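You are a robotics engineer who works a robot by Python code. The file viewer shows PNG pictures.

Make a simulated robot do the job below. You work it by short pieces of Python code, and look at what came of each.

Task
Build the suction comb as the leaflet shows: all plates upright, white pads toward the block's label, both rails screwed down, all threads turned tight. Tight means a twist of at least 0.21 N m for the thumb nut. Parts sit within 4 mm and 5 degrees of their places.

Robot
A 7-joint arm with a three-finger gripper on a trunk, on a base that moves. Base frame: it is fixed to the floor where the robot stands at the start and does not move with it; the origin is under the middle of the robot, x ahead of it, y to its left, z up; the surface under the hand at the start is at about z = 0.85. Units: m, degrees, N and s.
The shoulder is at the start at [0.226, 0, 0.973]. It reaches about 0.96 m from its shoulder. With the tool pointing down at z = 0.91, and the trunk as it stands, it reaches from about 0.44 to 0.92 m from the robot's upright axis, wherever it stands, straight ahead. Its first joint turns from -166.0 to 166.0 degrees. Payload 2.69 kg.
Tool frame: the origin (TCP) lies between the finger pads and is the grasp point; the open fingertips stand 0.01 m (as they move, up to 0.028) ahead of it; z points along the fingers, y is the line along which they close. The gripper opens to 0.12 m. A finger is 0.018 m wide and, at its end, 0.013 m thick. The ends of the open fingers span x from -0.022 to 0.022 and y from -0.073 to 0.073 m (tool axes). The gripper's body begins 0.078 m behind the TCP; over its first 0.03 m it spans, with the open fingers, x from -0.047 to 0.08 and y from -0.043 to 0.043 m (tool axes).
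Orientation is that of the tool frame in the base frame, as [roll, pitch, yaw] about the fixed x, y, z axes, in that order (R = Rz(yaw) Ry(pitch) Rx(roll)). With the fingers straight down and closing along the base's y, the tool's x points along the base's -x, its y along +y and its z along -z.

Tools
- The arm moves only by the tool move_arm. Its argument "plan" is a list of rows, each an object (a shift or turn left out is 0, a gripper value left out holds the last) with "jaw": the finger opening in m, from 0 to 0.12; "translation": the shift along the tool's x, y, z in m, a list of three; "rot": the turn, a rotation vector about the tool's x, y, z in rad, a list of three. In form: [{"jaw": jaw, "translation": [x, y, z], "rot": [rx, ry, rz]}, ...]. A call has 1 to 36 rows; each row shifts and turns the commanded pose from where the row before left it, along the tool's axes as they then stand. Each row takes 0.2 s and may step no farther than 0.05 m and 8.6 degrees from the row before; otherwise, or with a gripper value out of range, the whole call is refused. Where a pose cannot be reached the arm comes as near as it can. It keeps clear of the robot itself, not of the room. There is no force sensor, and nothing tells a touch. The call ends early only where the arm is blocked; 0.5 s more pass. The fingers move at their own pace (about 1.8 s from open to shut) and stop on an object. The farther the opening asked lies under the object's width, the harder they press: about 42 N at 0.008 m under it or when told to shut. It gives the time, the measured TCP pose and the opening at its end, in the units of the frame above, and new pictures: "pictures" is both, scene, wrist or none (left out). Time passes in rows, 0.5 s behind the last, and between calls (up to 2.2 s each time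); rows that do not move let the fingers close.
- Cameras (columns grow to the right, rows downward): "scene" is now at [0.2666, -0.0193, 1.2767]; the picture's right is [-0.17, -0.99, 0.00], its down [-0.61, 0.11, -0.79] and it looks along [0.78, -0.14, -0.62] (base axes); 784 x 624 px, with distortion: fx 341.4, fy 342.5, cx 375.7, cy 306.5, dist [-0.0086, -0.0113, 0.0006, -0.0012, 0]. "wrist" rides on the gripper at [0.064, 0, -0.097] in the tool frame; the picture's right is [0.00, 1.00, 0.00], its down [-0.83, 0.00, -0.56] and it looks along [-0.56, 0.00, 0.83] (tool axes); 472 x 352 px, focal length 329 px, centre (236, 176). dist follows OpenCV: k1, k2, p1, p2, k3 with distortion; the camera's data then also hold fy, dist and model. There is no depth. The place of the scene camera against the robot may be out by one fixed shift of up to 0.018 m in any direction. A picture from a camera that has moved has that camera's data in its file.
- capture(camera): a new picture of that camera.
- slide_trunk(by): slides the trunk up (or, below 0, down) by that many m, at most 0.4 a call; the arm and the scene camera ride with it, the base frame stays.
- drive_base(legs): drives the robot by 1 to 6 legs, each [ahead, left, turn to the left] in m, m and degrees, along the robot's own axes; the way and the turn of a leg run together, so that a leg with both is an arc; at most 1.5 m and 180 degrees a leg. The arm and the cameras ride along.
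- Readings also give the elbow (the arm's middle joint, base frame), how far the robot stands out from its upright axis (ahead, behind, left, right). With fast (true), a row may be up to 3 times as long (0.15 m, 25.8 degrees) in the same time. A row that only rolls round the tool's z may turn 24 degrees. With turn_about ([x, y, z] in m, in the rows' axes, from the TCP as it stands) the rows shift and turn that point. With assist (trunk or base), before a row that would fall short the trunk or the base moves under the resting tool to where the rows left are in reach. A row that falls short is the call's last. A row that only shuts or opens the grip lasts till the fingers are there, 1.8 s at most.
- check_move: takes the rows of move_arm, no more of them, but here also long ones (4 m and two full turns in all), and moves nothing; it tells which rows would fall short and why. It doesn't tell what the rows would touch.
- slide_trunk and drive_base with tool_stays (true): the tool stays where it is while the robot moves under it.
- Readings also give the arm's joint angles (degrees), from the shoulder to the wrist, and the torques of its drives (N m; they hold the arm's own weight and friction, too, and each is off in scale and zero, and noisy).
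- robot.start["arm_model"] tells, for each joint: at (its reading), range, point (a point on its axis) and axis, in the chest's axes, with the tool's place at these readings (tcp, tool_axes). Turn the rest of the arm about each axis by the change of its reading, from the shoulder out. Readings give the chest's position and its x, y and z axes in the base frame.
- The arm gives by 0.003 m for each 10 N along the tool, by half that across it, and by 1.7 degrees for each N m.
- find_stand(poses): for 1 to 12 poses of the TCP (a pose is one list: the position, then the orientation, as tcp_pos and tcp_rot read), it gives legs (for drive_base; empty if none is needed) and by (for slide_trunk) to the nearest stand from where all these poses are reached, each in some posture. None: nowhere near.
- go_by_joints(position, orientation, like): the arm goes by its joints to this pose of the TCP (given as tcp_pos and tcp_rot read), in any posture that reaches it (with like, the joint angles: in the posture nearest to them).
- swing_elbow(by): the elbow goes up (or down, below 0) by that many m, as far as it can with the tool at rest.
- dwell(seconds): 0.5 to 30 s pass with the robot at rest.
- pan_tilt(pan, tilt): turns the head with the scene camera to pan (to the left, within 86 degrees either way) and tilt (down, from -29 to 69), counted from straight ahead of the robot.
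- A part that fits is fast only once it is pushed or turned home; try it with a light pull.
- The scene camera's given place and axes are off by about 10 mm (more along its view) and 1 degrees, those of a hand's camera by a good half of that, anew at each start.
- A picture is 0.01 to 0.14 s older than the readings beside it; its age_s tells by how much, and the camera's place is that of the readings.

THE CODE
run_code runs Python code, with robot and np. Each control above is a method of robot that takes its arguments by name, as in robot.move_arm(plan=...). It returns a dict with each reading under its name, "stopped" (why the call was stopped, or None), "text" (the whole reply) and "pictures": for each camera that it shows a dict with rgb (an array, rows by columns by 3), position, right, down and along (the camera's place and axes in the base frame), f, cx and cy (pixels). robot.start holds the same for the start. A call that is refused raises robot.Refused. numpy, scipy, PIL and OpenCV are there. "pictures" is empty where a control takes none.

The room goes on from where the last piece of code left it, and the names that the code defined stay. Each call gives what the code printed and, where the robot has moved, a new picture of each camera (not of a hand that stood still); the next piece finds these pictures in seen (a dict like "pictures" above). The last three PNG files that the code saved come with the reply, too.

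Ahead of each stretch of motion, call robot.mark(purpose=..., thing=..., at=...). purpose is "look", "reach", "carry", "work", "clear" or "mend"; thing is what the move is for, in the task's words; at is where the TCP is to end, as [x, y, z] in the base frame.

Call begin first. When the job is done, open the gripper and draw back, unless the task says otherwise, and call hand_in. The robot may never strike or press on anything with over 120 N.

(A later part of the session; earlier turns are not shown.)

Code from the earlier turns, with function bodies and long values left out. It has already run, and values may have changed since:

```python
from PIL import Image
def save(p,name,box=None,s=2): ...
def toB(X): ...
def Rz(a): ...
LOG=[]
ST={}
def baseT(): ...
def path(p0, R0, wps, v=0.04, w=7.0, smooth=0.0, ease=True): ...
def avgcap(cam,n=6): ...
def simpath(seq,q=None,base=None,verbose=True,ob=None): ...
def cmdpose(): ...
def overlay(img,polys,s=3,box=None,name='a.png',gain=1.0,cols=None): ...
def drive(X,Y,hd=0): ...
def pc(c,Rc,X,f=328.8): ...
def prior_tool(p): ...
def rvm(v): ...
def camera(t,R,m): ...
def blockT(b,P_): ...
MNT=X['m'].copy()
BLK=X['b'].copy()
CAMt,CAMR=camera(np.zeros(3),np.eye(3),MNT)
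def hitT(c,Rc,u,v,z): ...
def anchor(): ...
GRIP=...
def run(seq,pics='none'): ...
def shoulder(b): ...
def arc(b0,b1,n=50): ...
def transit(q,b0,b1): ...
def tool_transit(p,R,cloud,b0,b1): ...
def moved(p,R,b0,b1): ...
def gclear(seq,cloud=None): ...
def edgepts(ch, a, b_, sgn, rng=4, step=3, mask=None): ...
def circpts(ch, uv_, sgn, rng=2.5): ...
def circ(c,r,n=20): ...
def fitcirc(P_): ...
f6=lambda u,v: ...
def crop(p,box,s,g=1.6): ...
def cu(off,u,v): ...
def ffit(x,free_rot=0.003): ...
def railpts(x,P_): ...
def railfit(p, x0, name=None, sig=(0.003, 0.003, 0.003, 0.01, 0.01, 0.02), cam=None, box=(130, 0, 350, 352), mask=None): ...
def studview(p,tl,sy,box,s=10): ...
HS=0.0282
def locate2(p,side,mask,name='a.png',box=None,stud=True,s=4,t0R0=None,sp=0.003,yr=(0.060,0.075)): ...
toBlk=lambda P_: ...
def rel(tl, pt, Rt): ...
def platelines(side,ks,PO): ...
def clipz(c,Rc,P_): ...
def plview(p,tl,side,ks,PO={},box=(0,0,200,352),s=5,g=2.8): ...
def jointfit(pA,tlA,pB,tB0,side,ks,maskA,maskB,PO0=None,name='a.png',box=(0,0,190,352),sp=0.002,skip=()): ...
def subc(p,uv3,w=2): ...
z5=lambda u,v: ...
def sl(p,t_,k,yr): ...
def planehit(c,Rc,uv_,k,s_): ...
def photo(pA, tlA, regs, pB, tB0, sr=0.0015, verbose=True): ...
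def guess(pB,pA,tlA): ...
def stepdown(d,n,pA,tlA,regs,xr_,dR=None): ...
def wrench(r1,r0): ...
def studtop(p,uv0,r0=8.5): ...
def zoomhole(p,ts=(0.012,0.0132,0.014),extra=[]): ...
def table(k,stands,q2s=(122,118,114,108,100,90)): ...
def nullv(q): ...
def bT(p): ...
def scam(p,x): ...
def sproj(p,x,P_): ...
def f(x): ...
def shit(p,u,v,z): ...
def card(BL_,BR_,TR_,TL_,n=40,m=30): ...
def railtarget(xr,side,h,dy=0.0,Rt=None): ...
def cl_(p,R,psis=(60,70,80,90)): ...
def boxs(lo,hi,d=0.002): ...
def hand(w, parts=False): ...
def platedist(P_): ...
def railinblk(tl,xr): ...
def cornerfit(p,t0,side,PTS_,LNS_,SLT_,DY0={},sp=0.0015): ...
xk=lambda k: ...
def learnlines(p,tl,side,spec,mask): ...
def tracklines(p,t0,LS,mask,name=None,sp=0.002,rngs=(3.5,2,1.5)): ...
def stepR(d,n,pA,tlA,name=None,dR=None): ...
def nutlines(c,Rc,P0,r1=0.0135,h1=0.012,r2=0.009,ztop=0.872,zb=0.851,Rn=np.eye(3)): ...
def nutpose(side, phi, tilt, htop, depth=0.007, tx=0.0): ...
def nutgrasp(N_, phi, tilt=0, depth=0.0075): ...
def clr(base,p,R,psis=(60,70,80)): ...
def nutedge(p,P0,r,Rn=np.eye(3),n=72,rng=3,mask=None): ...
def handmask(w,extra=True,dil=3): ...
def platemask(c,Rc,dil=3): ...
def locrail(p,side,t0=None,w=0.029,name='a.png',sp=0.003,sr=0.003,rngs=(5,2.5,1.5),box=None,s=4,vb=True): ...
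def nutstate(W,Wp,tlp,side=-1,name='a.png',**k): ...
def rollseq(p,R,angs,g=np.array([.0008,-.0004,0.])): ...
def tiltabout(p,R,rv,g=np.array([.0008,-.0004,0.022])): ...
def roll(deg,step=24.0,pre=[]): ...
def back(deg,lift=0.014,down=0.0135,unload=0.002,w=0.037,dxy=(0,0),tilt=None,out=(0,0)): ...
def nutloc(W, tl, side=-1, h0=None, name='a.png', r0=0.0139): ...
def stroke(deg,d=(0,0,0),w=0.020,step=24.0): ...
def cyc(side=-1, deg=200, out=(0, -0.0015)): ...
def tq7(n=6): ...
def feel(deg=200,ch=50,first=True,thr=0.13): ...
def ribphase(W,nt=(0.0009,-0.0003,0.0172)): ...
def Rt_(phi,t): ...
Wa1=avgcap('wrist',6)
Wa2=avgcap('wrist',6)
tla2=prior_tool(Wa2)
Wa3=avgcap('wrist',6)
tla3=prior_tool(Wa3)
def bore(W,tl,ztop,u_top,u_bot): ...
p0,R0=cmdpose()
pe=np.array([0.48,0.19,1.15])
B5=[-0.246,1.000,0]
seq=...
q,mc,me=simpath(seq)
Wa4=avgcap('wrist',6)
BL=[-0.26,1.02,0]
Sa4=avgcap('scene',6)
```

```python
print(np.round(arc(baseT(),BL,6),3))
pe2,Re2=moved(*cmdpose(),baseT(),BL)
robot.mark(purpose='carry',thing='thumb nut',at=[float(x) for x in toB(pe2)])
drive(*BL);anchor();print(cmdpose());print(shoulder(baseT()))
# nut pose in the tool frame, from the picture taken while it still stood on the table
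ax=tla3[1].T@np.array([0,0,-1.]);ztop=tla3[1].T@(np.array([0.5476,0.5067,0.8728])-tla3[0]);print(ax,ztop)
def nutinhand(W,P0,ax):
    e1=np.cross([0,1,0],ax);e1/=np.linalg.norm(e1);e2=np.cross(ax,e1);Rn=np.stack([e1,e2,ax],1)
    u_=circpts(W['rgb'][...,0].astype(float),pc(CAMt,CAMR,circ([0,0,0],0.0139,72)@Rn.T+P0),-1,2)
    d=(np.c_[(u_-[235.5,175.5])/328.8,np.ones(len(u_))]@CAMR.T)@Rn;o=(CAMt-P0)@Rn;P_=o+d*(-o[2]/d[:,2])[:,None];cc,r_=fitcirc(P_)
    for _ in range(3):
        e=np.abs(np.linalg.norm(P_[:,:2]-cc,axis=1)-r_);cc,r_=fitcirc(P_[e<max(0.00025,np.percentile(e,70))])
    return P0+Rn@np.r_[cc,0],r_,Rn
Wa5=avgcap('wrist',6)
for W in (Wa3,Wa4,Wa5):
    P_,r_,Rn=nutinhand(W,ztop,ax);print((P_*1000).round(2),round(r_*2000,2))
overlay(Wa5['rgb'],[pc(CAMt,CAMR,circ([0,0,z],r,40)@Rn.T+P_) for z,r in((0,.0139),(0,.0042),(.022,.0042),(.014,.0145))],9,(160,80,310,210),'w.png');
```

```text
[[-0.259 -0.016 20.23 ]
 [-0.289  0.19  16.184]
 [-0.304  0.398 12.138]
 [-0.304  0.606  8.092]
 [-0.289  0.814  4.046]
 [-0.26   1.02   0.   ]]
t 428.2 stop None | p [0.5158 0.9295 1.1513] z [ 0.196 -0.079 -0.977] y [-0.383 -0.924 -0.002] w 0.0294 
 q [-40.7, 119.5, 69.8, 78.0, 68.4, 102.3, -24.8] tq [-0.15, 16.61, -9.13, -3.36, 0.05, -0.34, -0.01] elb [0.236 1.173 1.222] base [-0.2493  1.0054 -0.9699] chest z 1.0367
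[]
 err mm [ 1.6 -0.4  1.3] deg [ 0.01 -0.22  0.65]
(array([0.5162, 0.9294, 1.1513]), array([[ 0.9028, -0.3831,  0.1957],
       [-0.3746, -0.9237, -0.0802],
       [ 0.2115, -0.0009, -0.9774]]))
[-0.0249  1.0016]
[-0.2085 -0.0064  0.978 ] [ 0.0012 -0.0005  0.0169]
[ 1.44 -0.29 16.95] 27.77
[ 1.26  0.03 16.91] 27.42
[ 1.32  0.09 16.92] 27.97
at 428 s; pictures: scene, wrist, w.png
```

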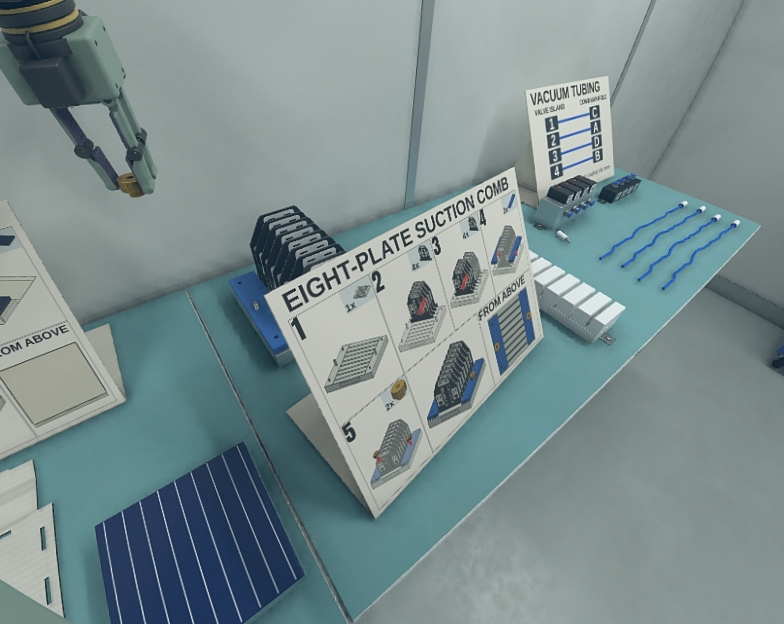

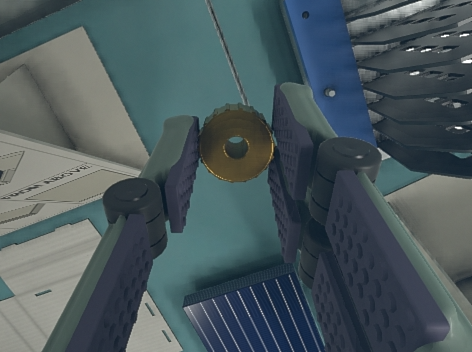

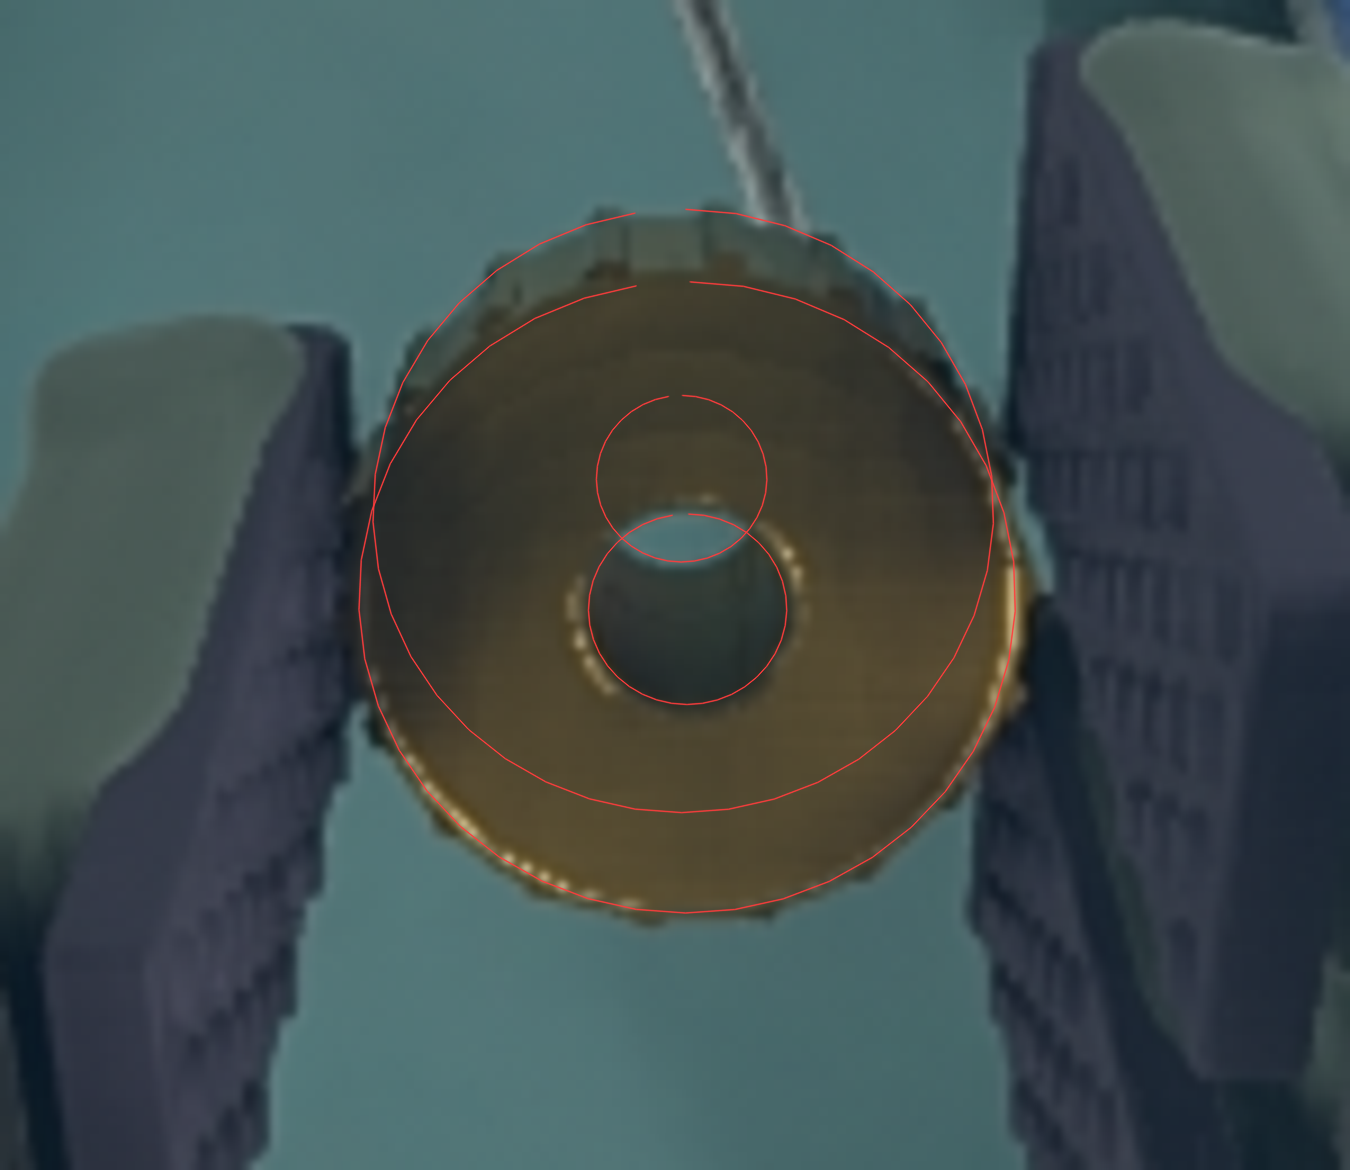

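```python
NTOP=np.array([0.00132,0.0,0.0169]);AX=ax/np.linalg.norm(ax);NUTB=NTOP+0.022*AX
tla5=locrail(Wa5,1,None,name=None,rngs=(6,3,1.5));c,Rc=camera(*tla5,MNT);sc=blockT(BLK,[[0,0.1,HS]])[0]
overlay(Wa5['rgb'],[pc(c,Rc,circ(sc,0.003)),pc(c,Rc,circ(sc-[0,0,HS-0.014],0.0047)),pc(c,Rc,circ(blockT(BLK,[[.08,.1,.014]])[0],.00345)),pc(c,Rc,blockT(BLK,[[-.1,.115,.014],[.1,.115,.014]])),pc(c,Rc,blockT(BLK,[[-.1,.0645,.014],[.1,.0645,.014]]))],10,(270,0,380,120),'a.png',1.5)
def upright(phi):
    R=Rz(BLK[3])@Rt_(phi,12);a=R@AX;v=np.cross(a,[0,0,-1.]);return rvm(v)@R
Rh=upright(180);print(Rh@AX,Rh.round(3))
ph=sc+[0,0,0.022]-Rh@NUTB;p0,R0=cmdpose()
seq=path(p0,R0,[(np.array([0.485,0.875,1.04]),Rt_(-162,12)),(ph+[0,0.004,0.02],Rh),(ph,Rh)],v=0.035,w=7.5,smooth=1.0)
simpath(seq);H=np.vstack([hand(0.030),circ(NTOP+0.014*AX,0.015)]);print([round(float(platedist(H@s[1].T+s[0]).min()),3) for s in seq],gclear(seq))
pl=sc-[0,0,0.0095]-Rh@NUTB;Hp=hand(0.037,True);print({k:round(float(platedist(v@Rh.T+pl).min()),4) for k,v in Hp.items()},toBlk(hand(0.037)@Rh.T+pl)[:,2].min())
```

```text
locrail d [-0.56  0.05  6.5 ] [ 0.06 -0.01 -0.15] sd [0.83 0.87 1.58 0.17 0.16 0.14] [(27, 0.18), (16, 0.06)] 1
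[ 0.  0. -1.] [[-0.005 -1.    -0.008]
 [-0.978  0.007 -0.208]
 [ 0.208  0.006 -0.978]]
0 [0.514 0.925 1.143] [-41. 118.  70.  79.  69. 102. -22.] err 0.0000 E [0.235 1.175 1.218] [0.188 0.254 0.225 0.197]
1 [0.509 0.917 1.127] [-41. 116.  69.  82.  69. 101. -17.] err 0.0000 E [0.239 1.181 1.206] [0.187 0.256 0.219 0.188]
2 [0.505 0.91  1.111] [-41. 114.  69.  84.  69. 100. -12.] err 0.0000 E [0.244 1.186 1.194] [0.187 0.257 0.21  0.18 ]
3 [0.5   0.902 1.094] [-41. 112.  69.  86.  70.  99.  -6.] err 0.0000 E [0.249 1.189 1.181] [0.186 0.247 0.199 0.172]
4 [0.496 0.894 1.078] [-41. 110.  69.  88.  70.  99.  -1.] err 0.0000 E [0.254 1.191 1.169] [0.185 0.237 0.189 0.166]
5 [0.491 0.886 1.062] [-40. 107.  69.  90.  70.  98.   5.] err 0.0000 E [0.259 1.191 1.156] [0.184 0.226 0.179 0.161]
6 [0.487 0.877 1.045] [-40. 105.  69.  91.  71.  98.  11.] err 0.0000 E [0.264 1.191 1.144] [0.182 0.216 0.17  0.158]
7 [0.482 0.868 1.027] [-39. 103.  70.  92.  71.  98.  16.] err 0.0000 E [0.27  1.188 1.131] [0.18  0.205 0.161 0.156]
8 [0.477 0.857 1.008] [-38. 101.  71.  93.  72.  97.  22.] err 0.0000 E [0.276 1.185 1.118] [0.178 0.194 0.154 0.158]
9 [0.473 0.847 0.986] [-37.  99.  72.  94.  73.  96.  27.] err 0.0000 E [0.282 1.181 1.104] [0.175 0.183 0.146 0.16 ]
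10 [0.473 0.843 0.971] [-37.  98.  73.  95.  74.  95.  27.] err 0.0000 E [0.283 1.181 1.096] [0.174 0.178 0.14  0.159]
[0.155, 0.139, 0.123, 0.108, 0.093, 0.079, 0.066, 0.05, 0.034, 0.018, 0.015] 0.12335831846529118
{'T': 0.0273, 'F1': 0.0147, 'F2': 0.04, 'palm': 0.0535, 'box': 0.1092, 'cam': 0.0222} 0.02722330076762769
at 428 s; pictures: a.png
```

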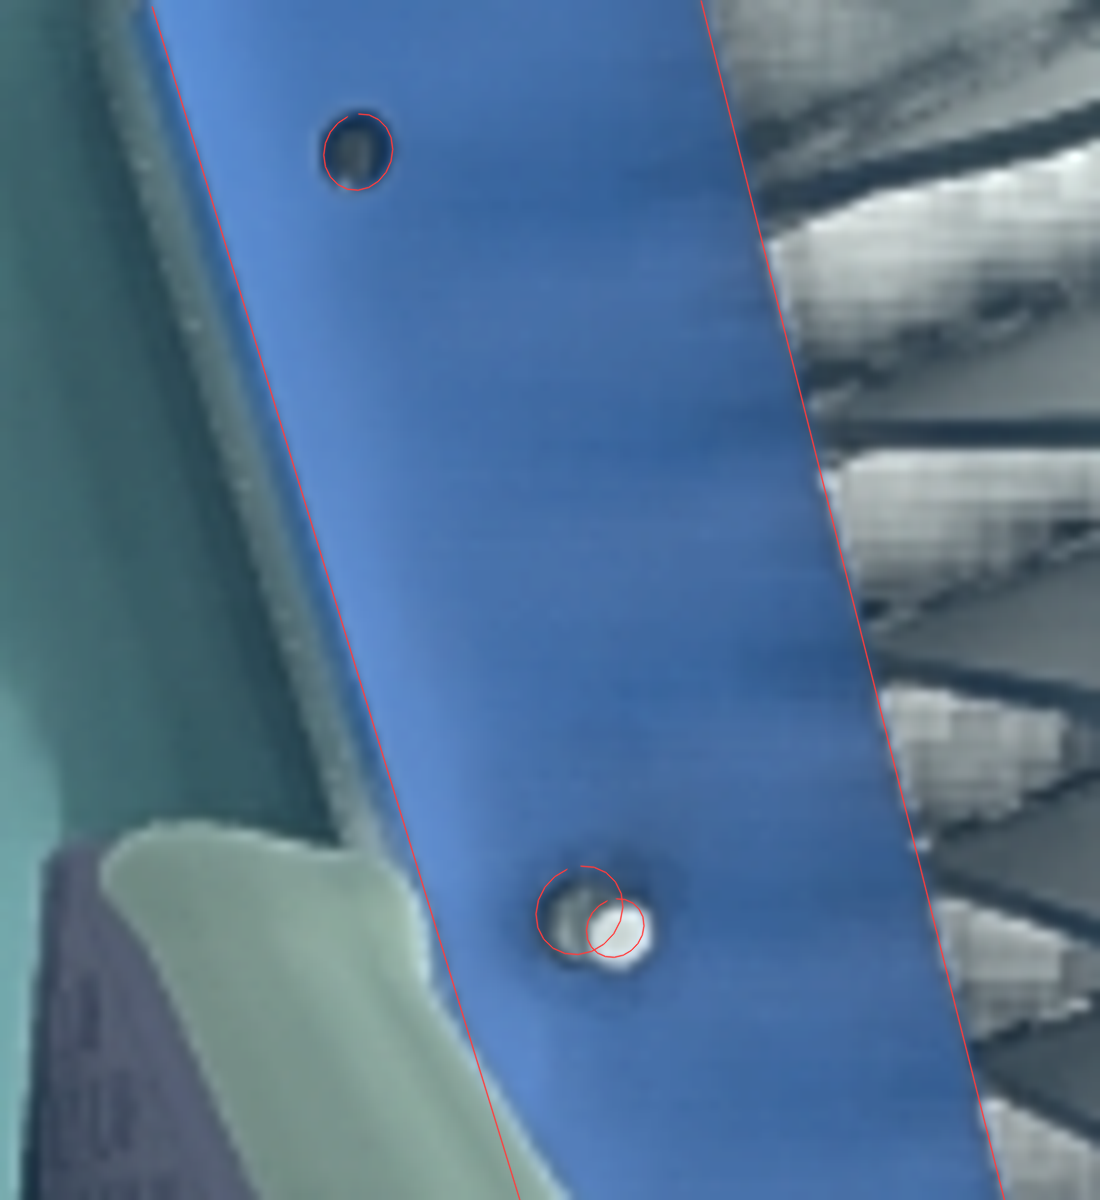

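```python
robot.mark(purpose='carry',thing='thumb nut',at=[float(x) for x in toB(ph)])
run(seq);RD0=dict(LOG[-1])
Wl1=avgcap('wrist',6);tll1=locrail(Wl1,1,None,name='a.png',rngs=(8,4,2,1.5));STUD=sc.copy()
print('nut bottom - stud',((tll1[0]+tll1[1]@NUTB-STUD)*1000).round(2),'axis',(tll1[1]@AX).round(4))
```

```text
t 431.0 stop None | p [0.4719 0.845  0.9722] z [-0.009 -0.216 -0.976] y [-1.     0.003  0.009] w 0.0294 
 q [-36.9, 98.2, 73.0, 95.8, 73.6, 95.0, 26.8] tq [-0.01, 18.11, -10.97, -1.39, -0.33, -0.17, -0.05] elb [0.283 1.181 1.097] base [-0.2493  1.0055 -0.9699] chest z 1.0367
 err mm [-0.9  2.   1.4] deg [-0.47  0.12  0.21] rows 11 []
locrail d [-0.2  -0.84  0.57] [-0.08  0.01 -0.12] sd [0.3  0.24 0.1  0.17 0.14 0.04] [(38, 0.06), (104, -0.03), (31, 0.16), (32, -0.12)] 2
nut bottom - stud [-1.03  0.08 24.25] axis [-0.0014 -0.0083 -1.    ]
at 431 s; pictures: scene, wrist, a.png
```

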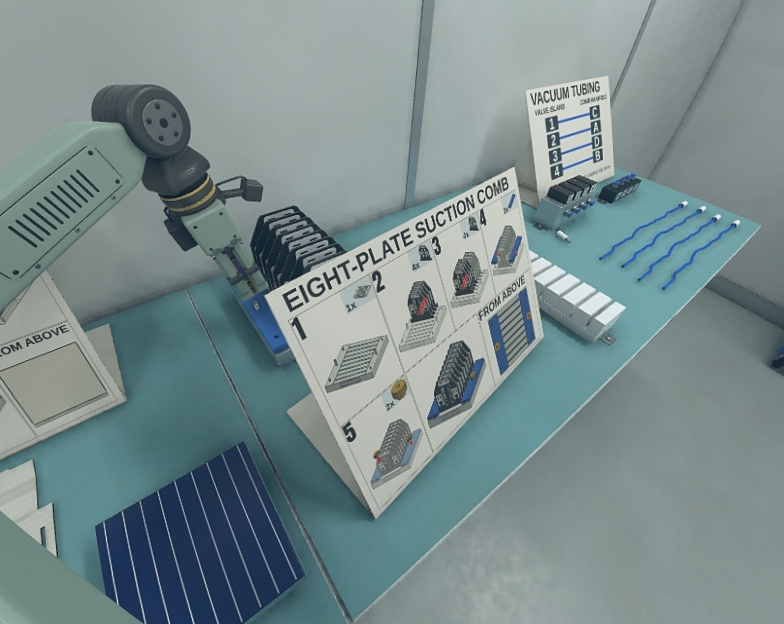

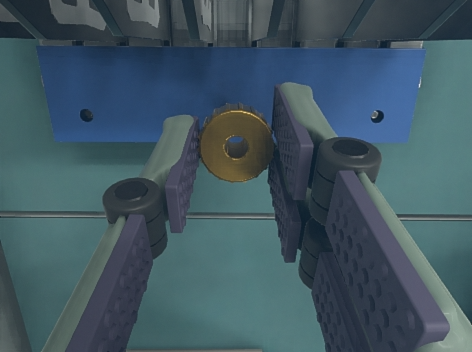

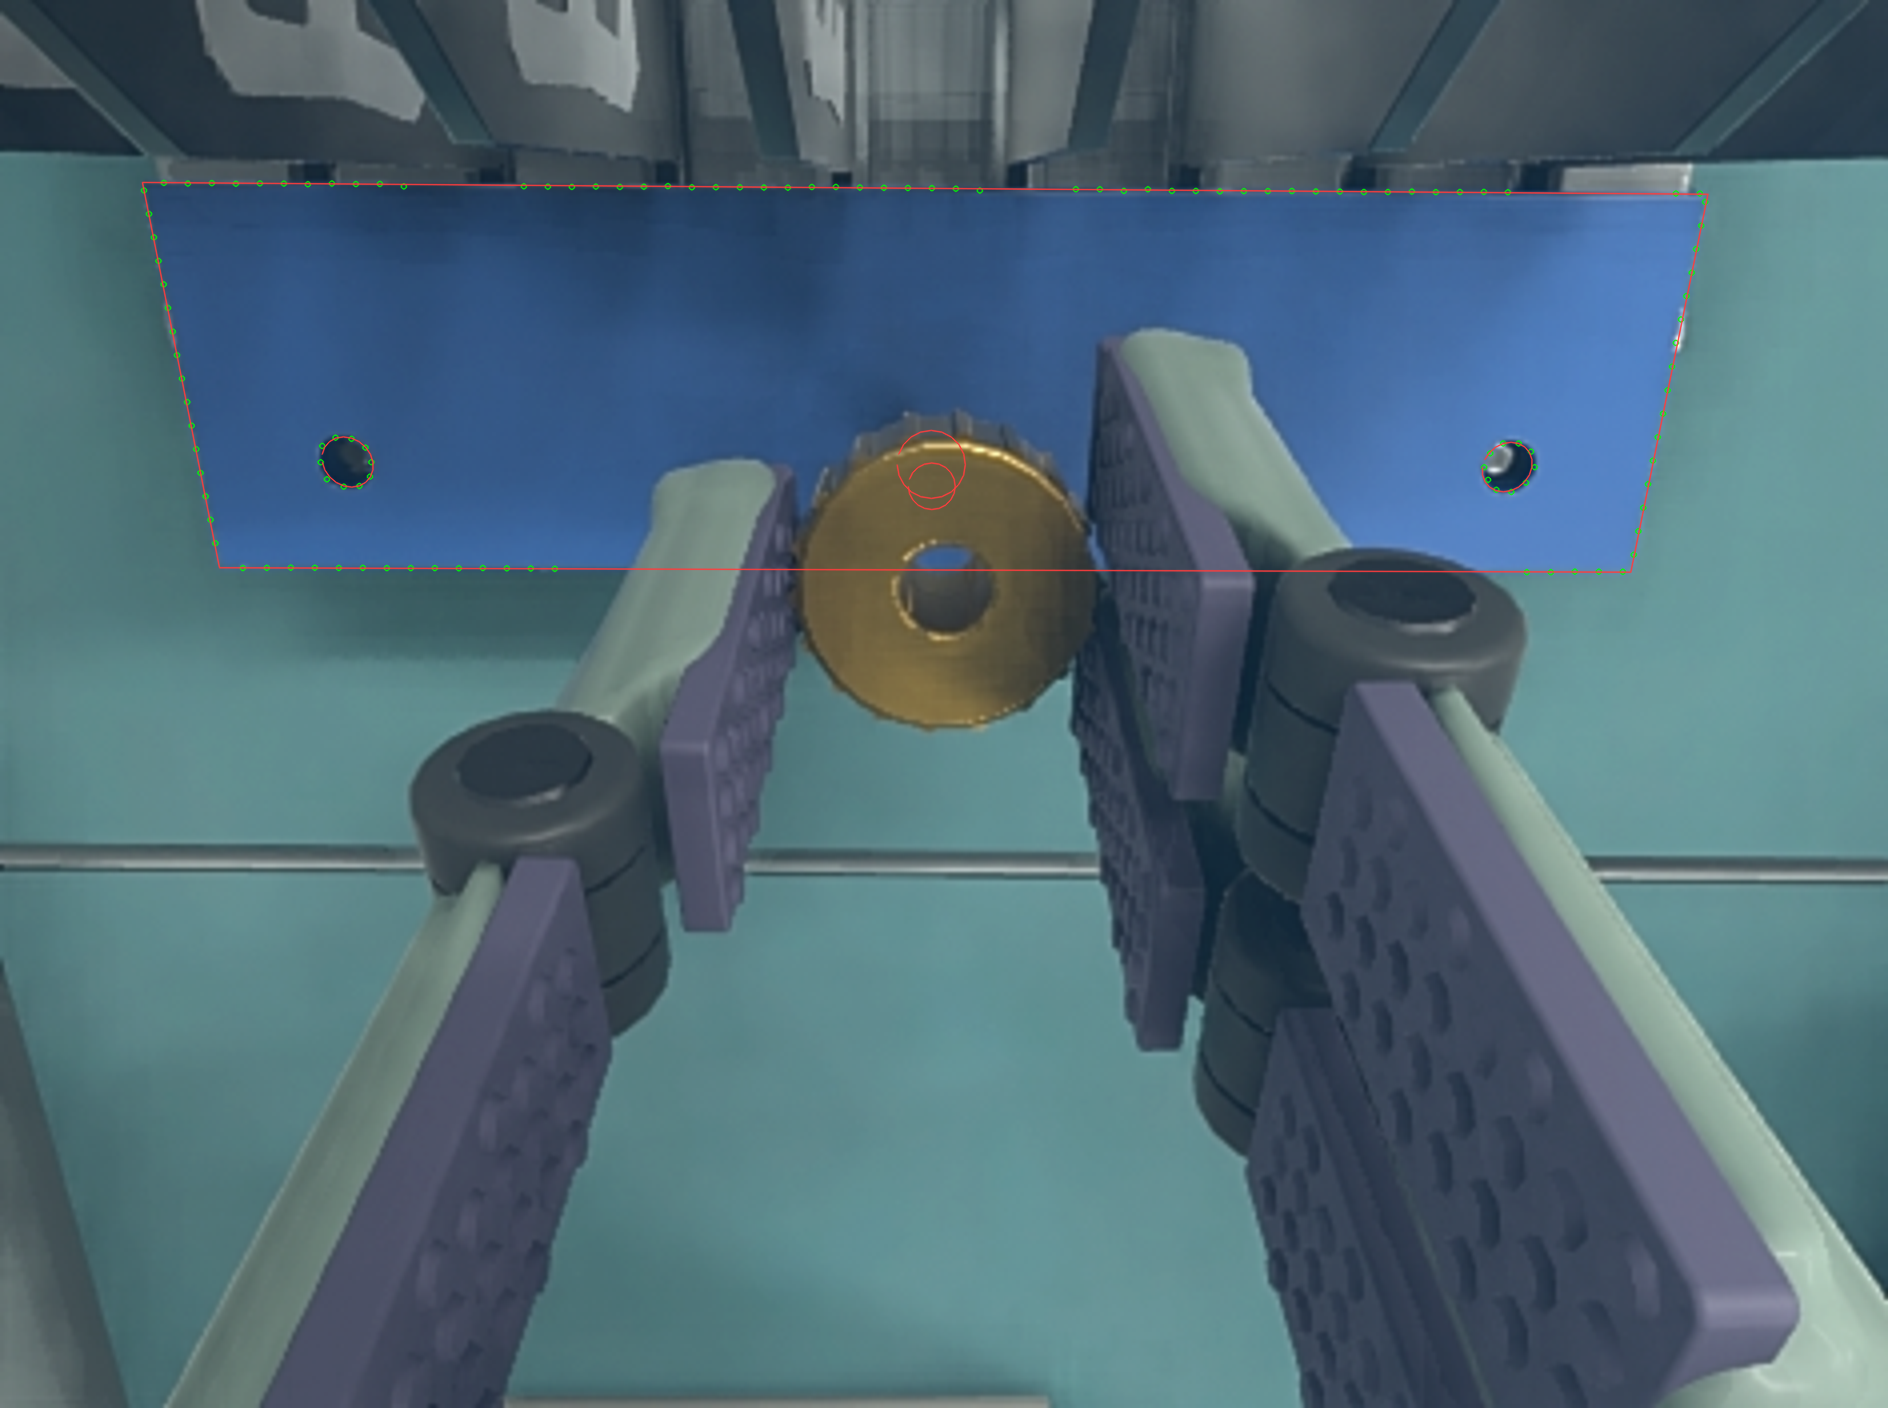

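```python
STUD=sc+[0,-0.0002,0]
Rt=upright(180);pt=STUD+[0,0,0.002]-Rt@NUTB
pc_,Rc_=rel(tll1,pt,Rt);p0,R0=cmdpose();print('shift',((pc_-p0)*1000).round(1))
seq=path(p0,R0,[(np.r_[pc_[:2],pc_[2]+0.010],Rc_),(pc_,Rc_)],v=0.012,smooth=0.5)
robot.mark(purpose='carry',thing='thumb nut',at=[float(x) for x in toB(pt)])
run(seq);RD0=dict(LOG[-1])
def nutstateL(Wp,tlp,name='b.png'):
    W=avgcap('wrist',6);tl=locrail(W,1,guess(W,Wp,tlp),name=None)
    P_,r_,Rn=nutinhand(W,NTOP,AX)
    print('nut bottom - stud',((tl[0]+tl[1]@NUTB-STUD)*1000).round(2),'axis',(tl[1]@AX).round(4),'in hand',(P_*1000).round(2),'tool-cmd z',round((tl[0][2]-cmdpose()[0][2])*1000,2),'wrench',wrench(LOG[-1] if 'joint torques' in LOG[-1] else ST['r'],RD0))
    c,Rc=camera(*tl,MNT)
    overlay(W['rgb'],[pc(c,Rc,circ(STUD,0.003,40)),pc(c,Rc,circ(STUD-[0,0,.001],0.004,40))],12,(190,95,282,190),name,1.4)
    return W,tl
Wl2,tll2=nutstateL(Wl1,tll1)
```

```text
shift [  1.   -0.6 -22.2]
t 432.1 stop None | p [0.4759 0.8437 0.9503] z [-0.011 -0.201 -0.98 ] y [-1.     0.005  0.01 ] w 0.0294 
 q [-36.7, 96.9, 75.1, 96.3, 75.3, 93.9, 27.0] tq [-0.38, 17.2, -10.89, -1.02, -0.17, -0.32, -0.05] elb [0.284 1.183 1.089] base [-0.2493  1.0055 -0.9699] chest z 1.0367
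 err mm [2.1 1.3 1.7] deg [-0.04  0.3   0.14] rows 3 []
locrail d [-0.73  0.89  0.23] [-0.15 -0.05  0.05] sd [0.25 0.2  0.09 0.17 0.13 0.04] [(44, 0.16), (136, -0.17), (36, 0.11), (36, -0.09)] 2
nut bottom - stud [2.22 0.4  2.18] axis [-0.0028  0.0032 -1.    ] in hand [ 1.54  0.38 16.95] tool-cmd z 2.4 wrench [0. 0. 0. 0. 0. 0.]
at 432 s; pictures: scene, wrist, b.png
```

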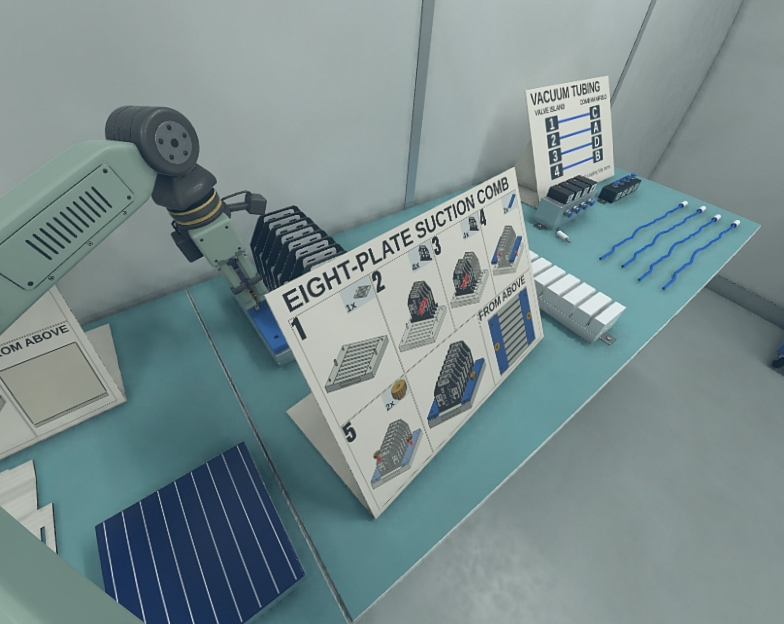

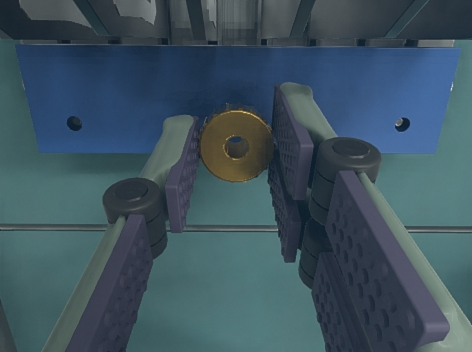

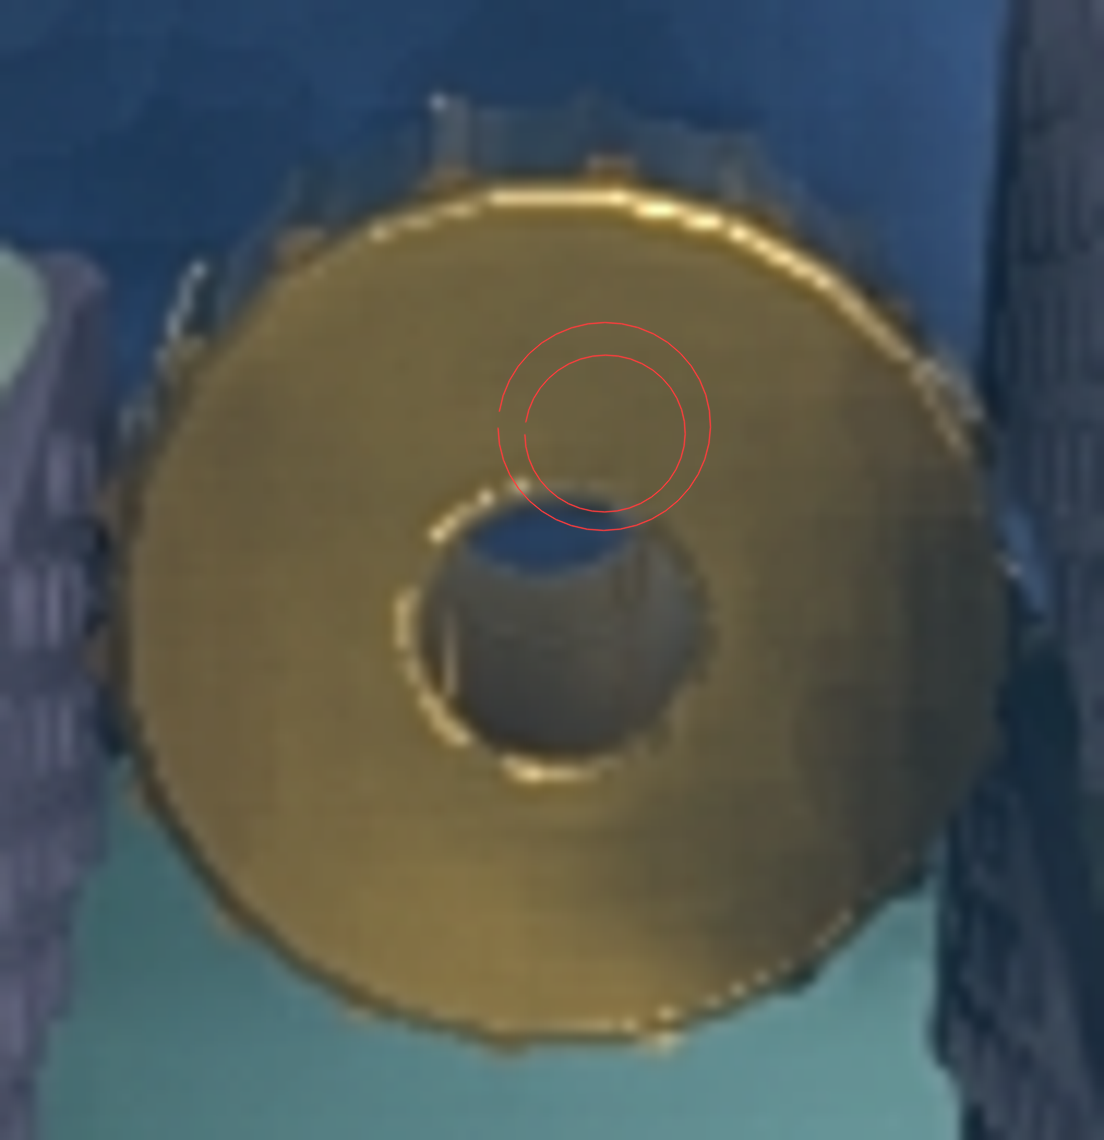

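```python
p0,R0=cmdpose()
seq=[(p0+[-0.0016,-0.0007,-0.0016],R0)]
robot.mark(purpose='carry',thing='thumb nut',at=[float(x) for x in toB(seq[-1][0])])
run(seq);Wl3,tll3=nutstateL(Wl2,tll2)
im=Image.new('RGB',(1500,750))
for i,W in enumerate((Wl2,Wl3)): im.paste(crop(W,(221,130,251,160),25,2.0),(750*i,0))
im.save('a.png')
```

```text
t 432.6 stop None | p [0.4724 0.8424 0.9475] z [-0.011 -0.201 -0.98 ] y [-1.     0.005  0.01 ] w 0.0294 
 q [-36.9, 96.8, 75.2, 96.9, 75.4, 93.7, 26.6] tq [-0.17, 17.38, -10.8, -0.99, -0.22, -0.29, -0.05] elb [0.282 1.184 1.088] base [-0.2493  1.0055 -0.9699] chest z 1.0367
 err mm [0.3 0.7 0.5] deg [-0.04  0.3   0.14] rows 1 []
locrail d [ 1.36 -0.02  0.6 ] [-0.12  0.02  0.02] sd [0.24 0.18 0.09 0.16 0.13 0.04] [(43, 0.15), (136, -0.14), (36, 0.11), (37, -0.1)] 2
nut bottom - stud [-0.26 -0.34  0.28] axis [-0.0027  0.0006 -1.    ] in hand [ 1.54  0.38 16.95] tool-cmd z 2.09 wrench [-0.23  0.52 -0.22 -0.15 -0.1   0.02]
at 433 s; pictures: scene, wrist, b.png, a.png
```

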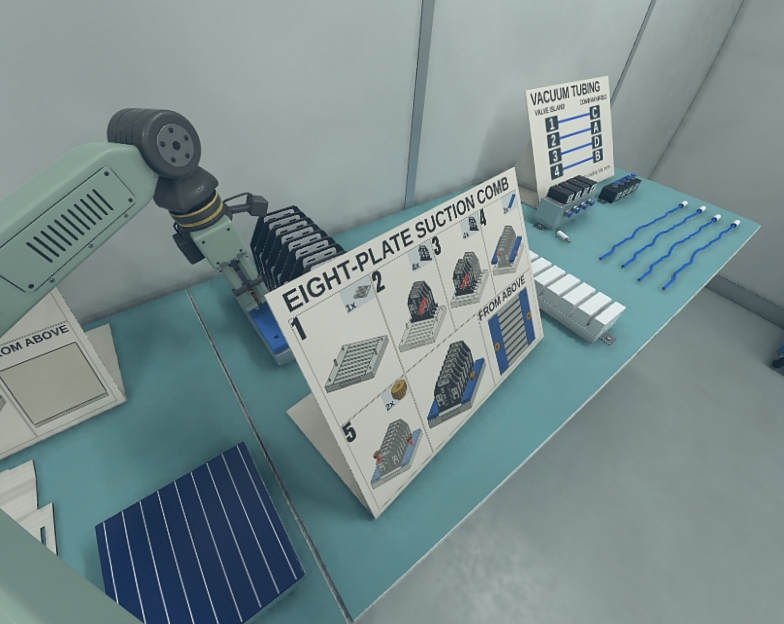

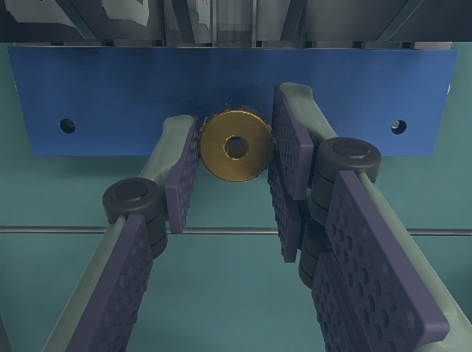

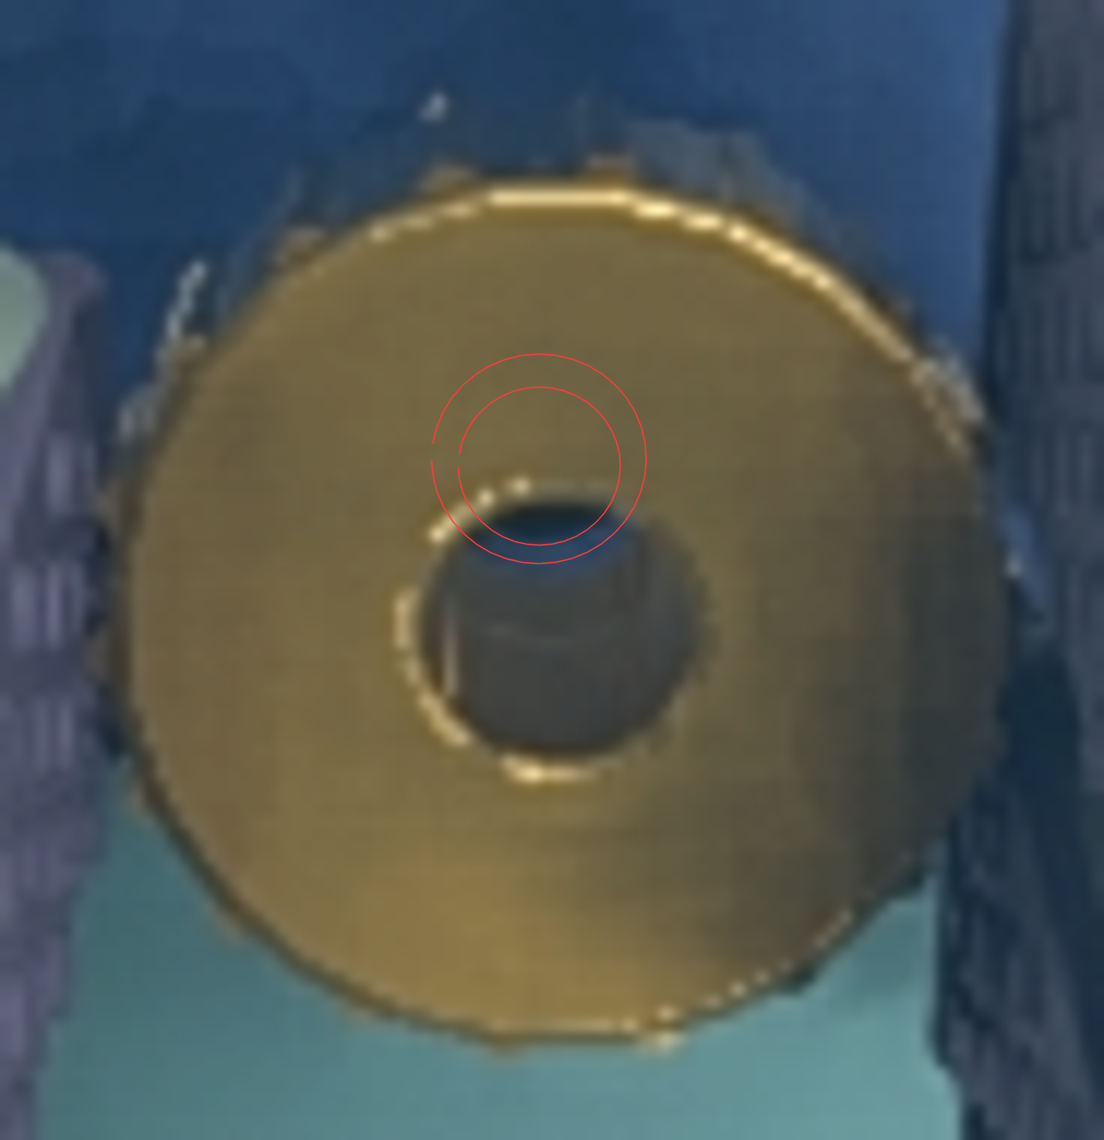

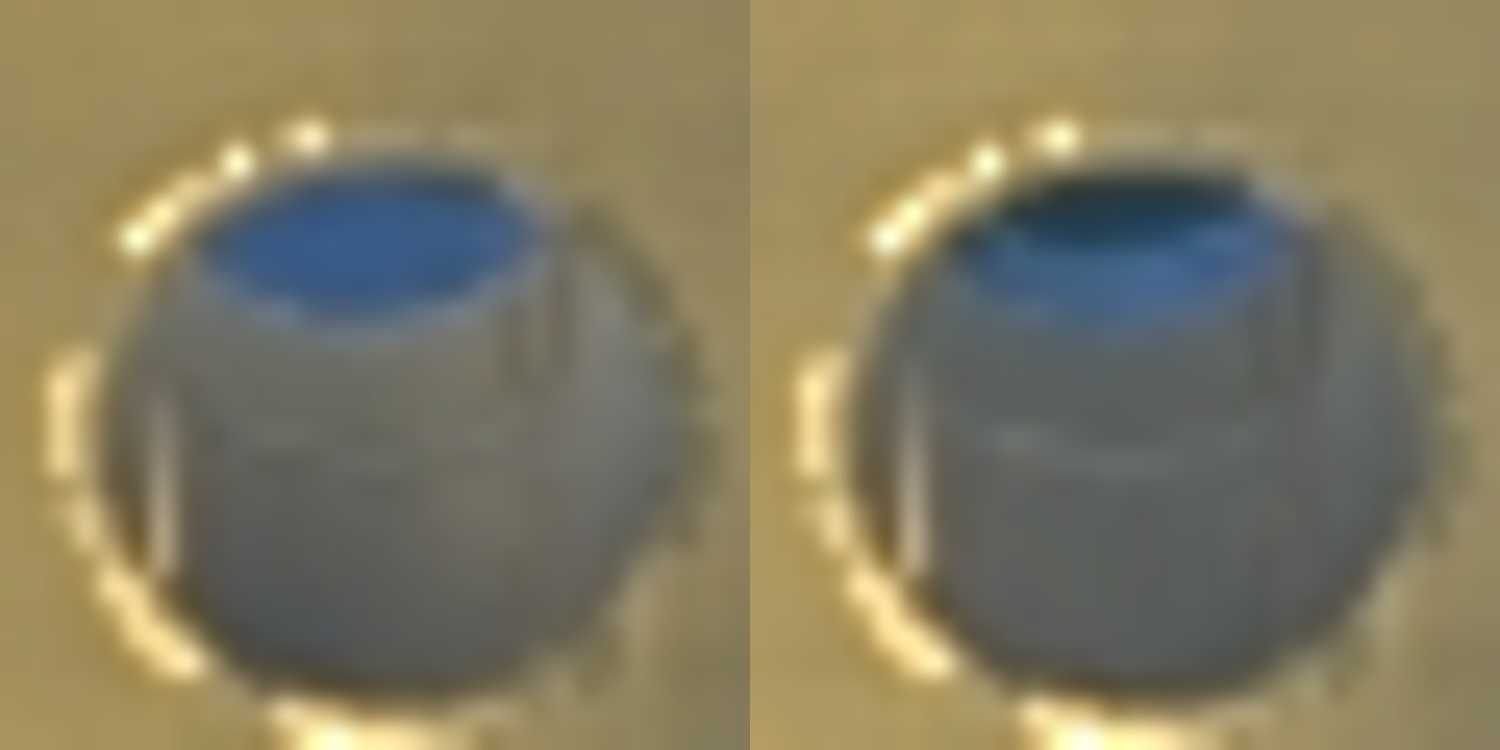

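```python
p0,R0=cmdpose()
seq=[(p0+[0.0001,0,-d],R0) for d in (0.003,0.0065,0.0095,0.011)]
robot.mark(purpose='work',thing='thumb nut',at=[float(x) for x in toB(seq[-1][0])])
run(seq);Wl4,tll4=nutstateL(Wl3,tll3);nutloc(Wl4,tll4,h0=0.0413,name=None)
```

```text
t 433.7 stop None | p [0.4729 0.8435 0.9417] z [-0.008 -0.201 -0.98 ] y [-1.     0.004  0.007] w 0.0292 
 q [-37.1, 96.1, 75.8, 97.5, 76.2, 92.9, 26.6] tq [0.45, 14.33, -6.72, 1.02, -0.87, 0.46, -0.06] elb [0.281 1.186 1.084] base [-0.2493  1.0055 -0.9699] chest z 1.037
 err mm [0.6 1.8 5.7] deg [-0.04  0.1   0.18] rows 4 []
locrail d [-0.75 -1.16 -1.36] [-0.11  0.01 -0.05] sd [0.23 0.16 0.08 0.16 0.12 0.04] [(47, 0.23), (144, -0.2), (35, 0.09), (30, -0.07)] 2
nut bottom - stud [ 0.16 -0.48 -7.53] axis [ 0.0006 -0.0021 -1.    ] in hand [ 1.57  0.36 16.96] tool-cmd z 5.27 wrench [ 4.51  0.38  9.4  -0.06  0.07 -0.03]
nut top h mm 40.43 off [-0.21 -0.04] D 28.42 in tool [ 0.42  0.13 19.  ]
at 434 s; pictures: scene, wrist, b.png
```

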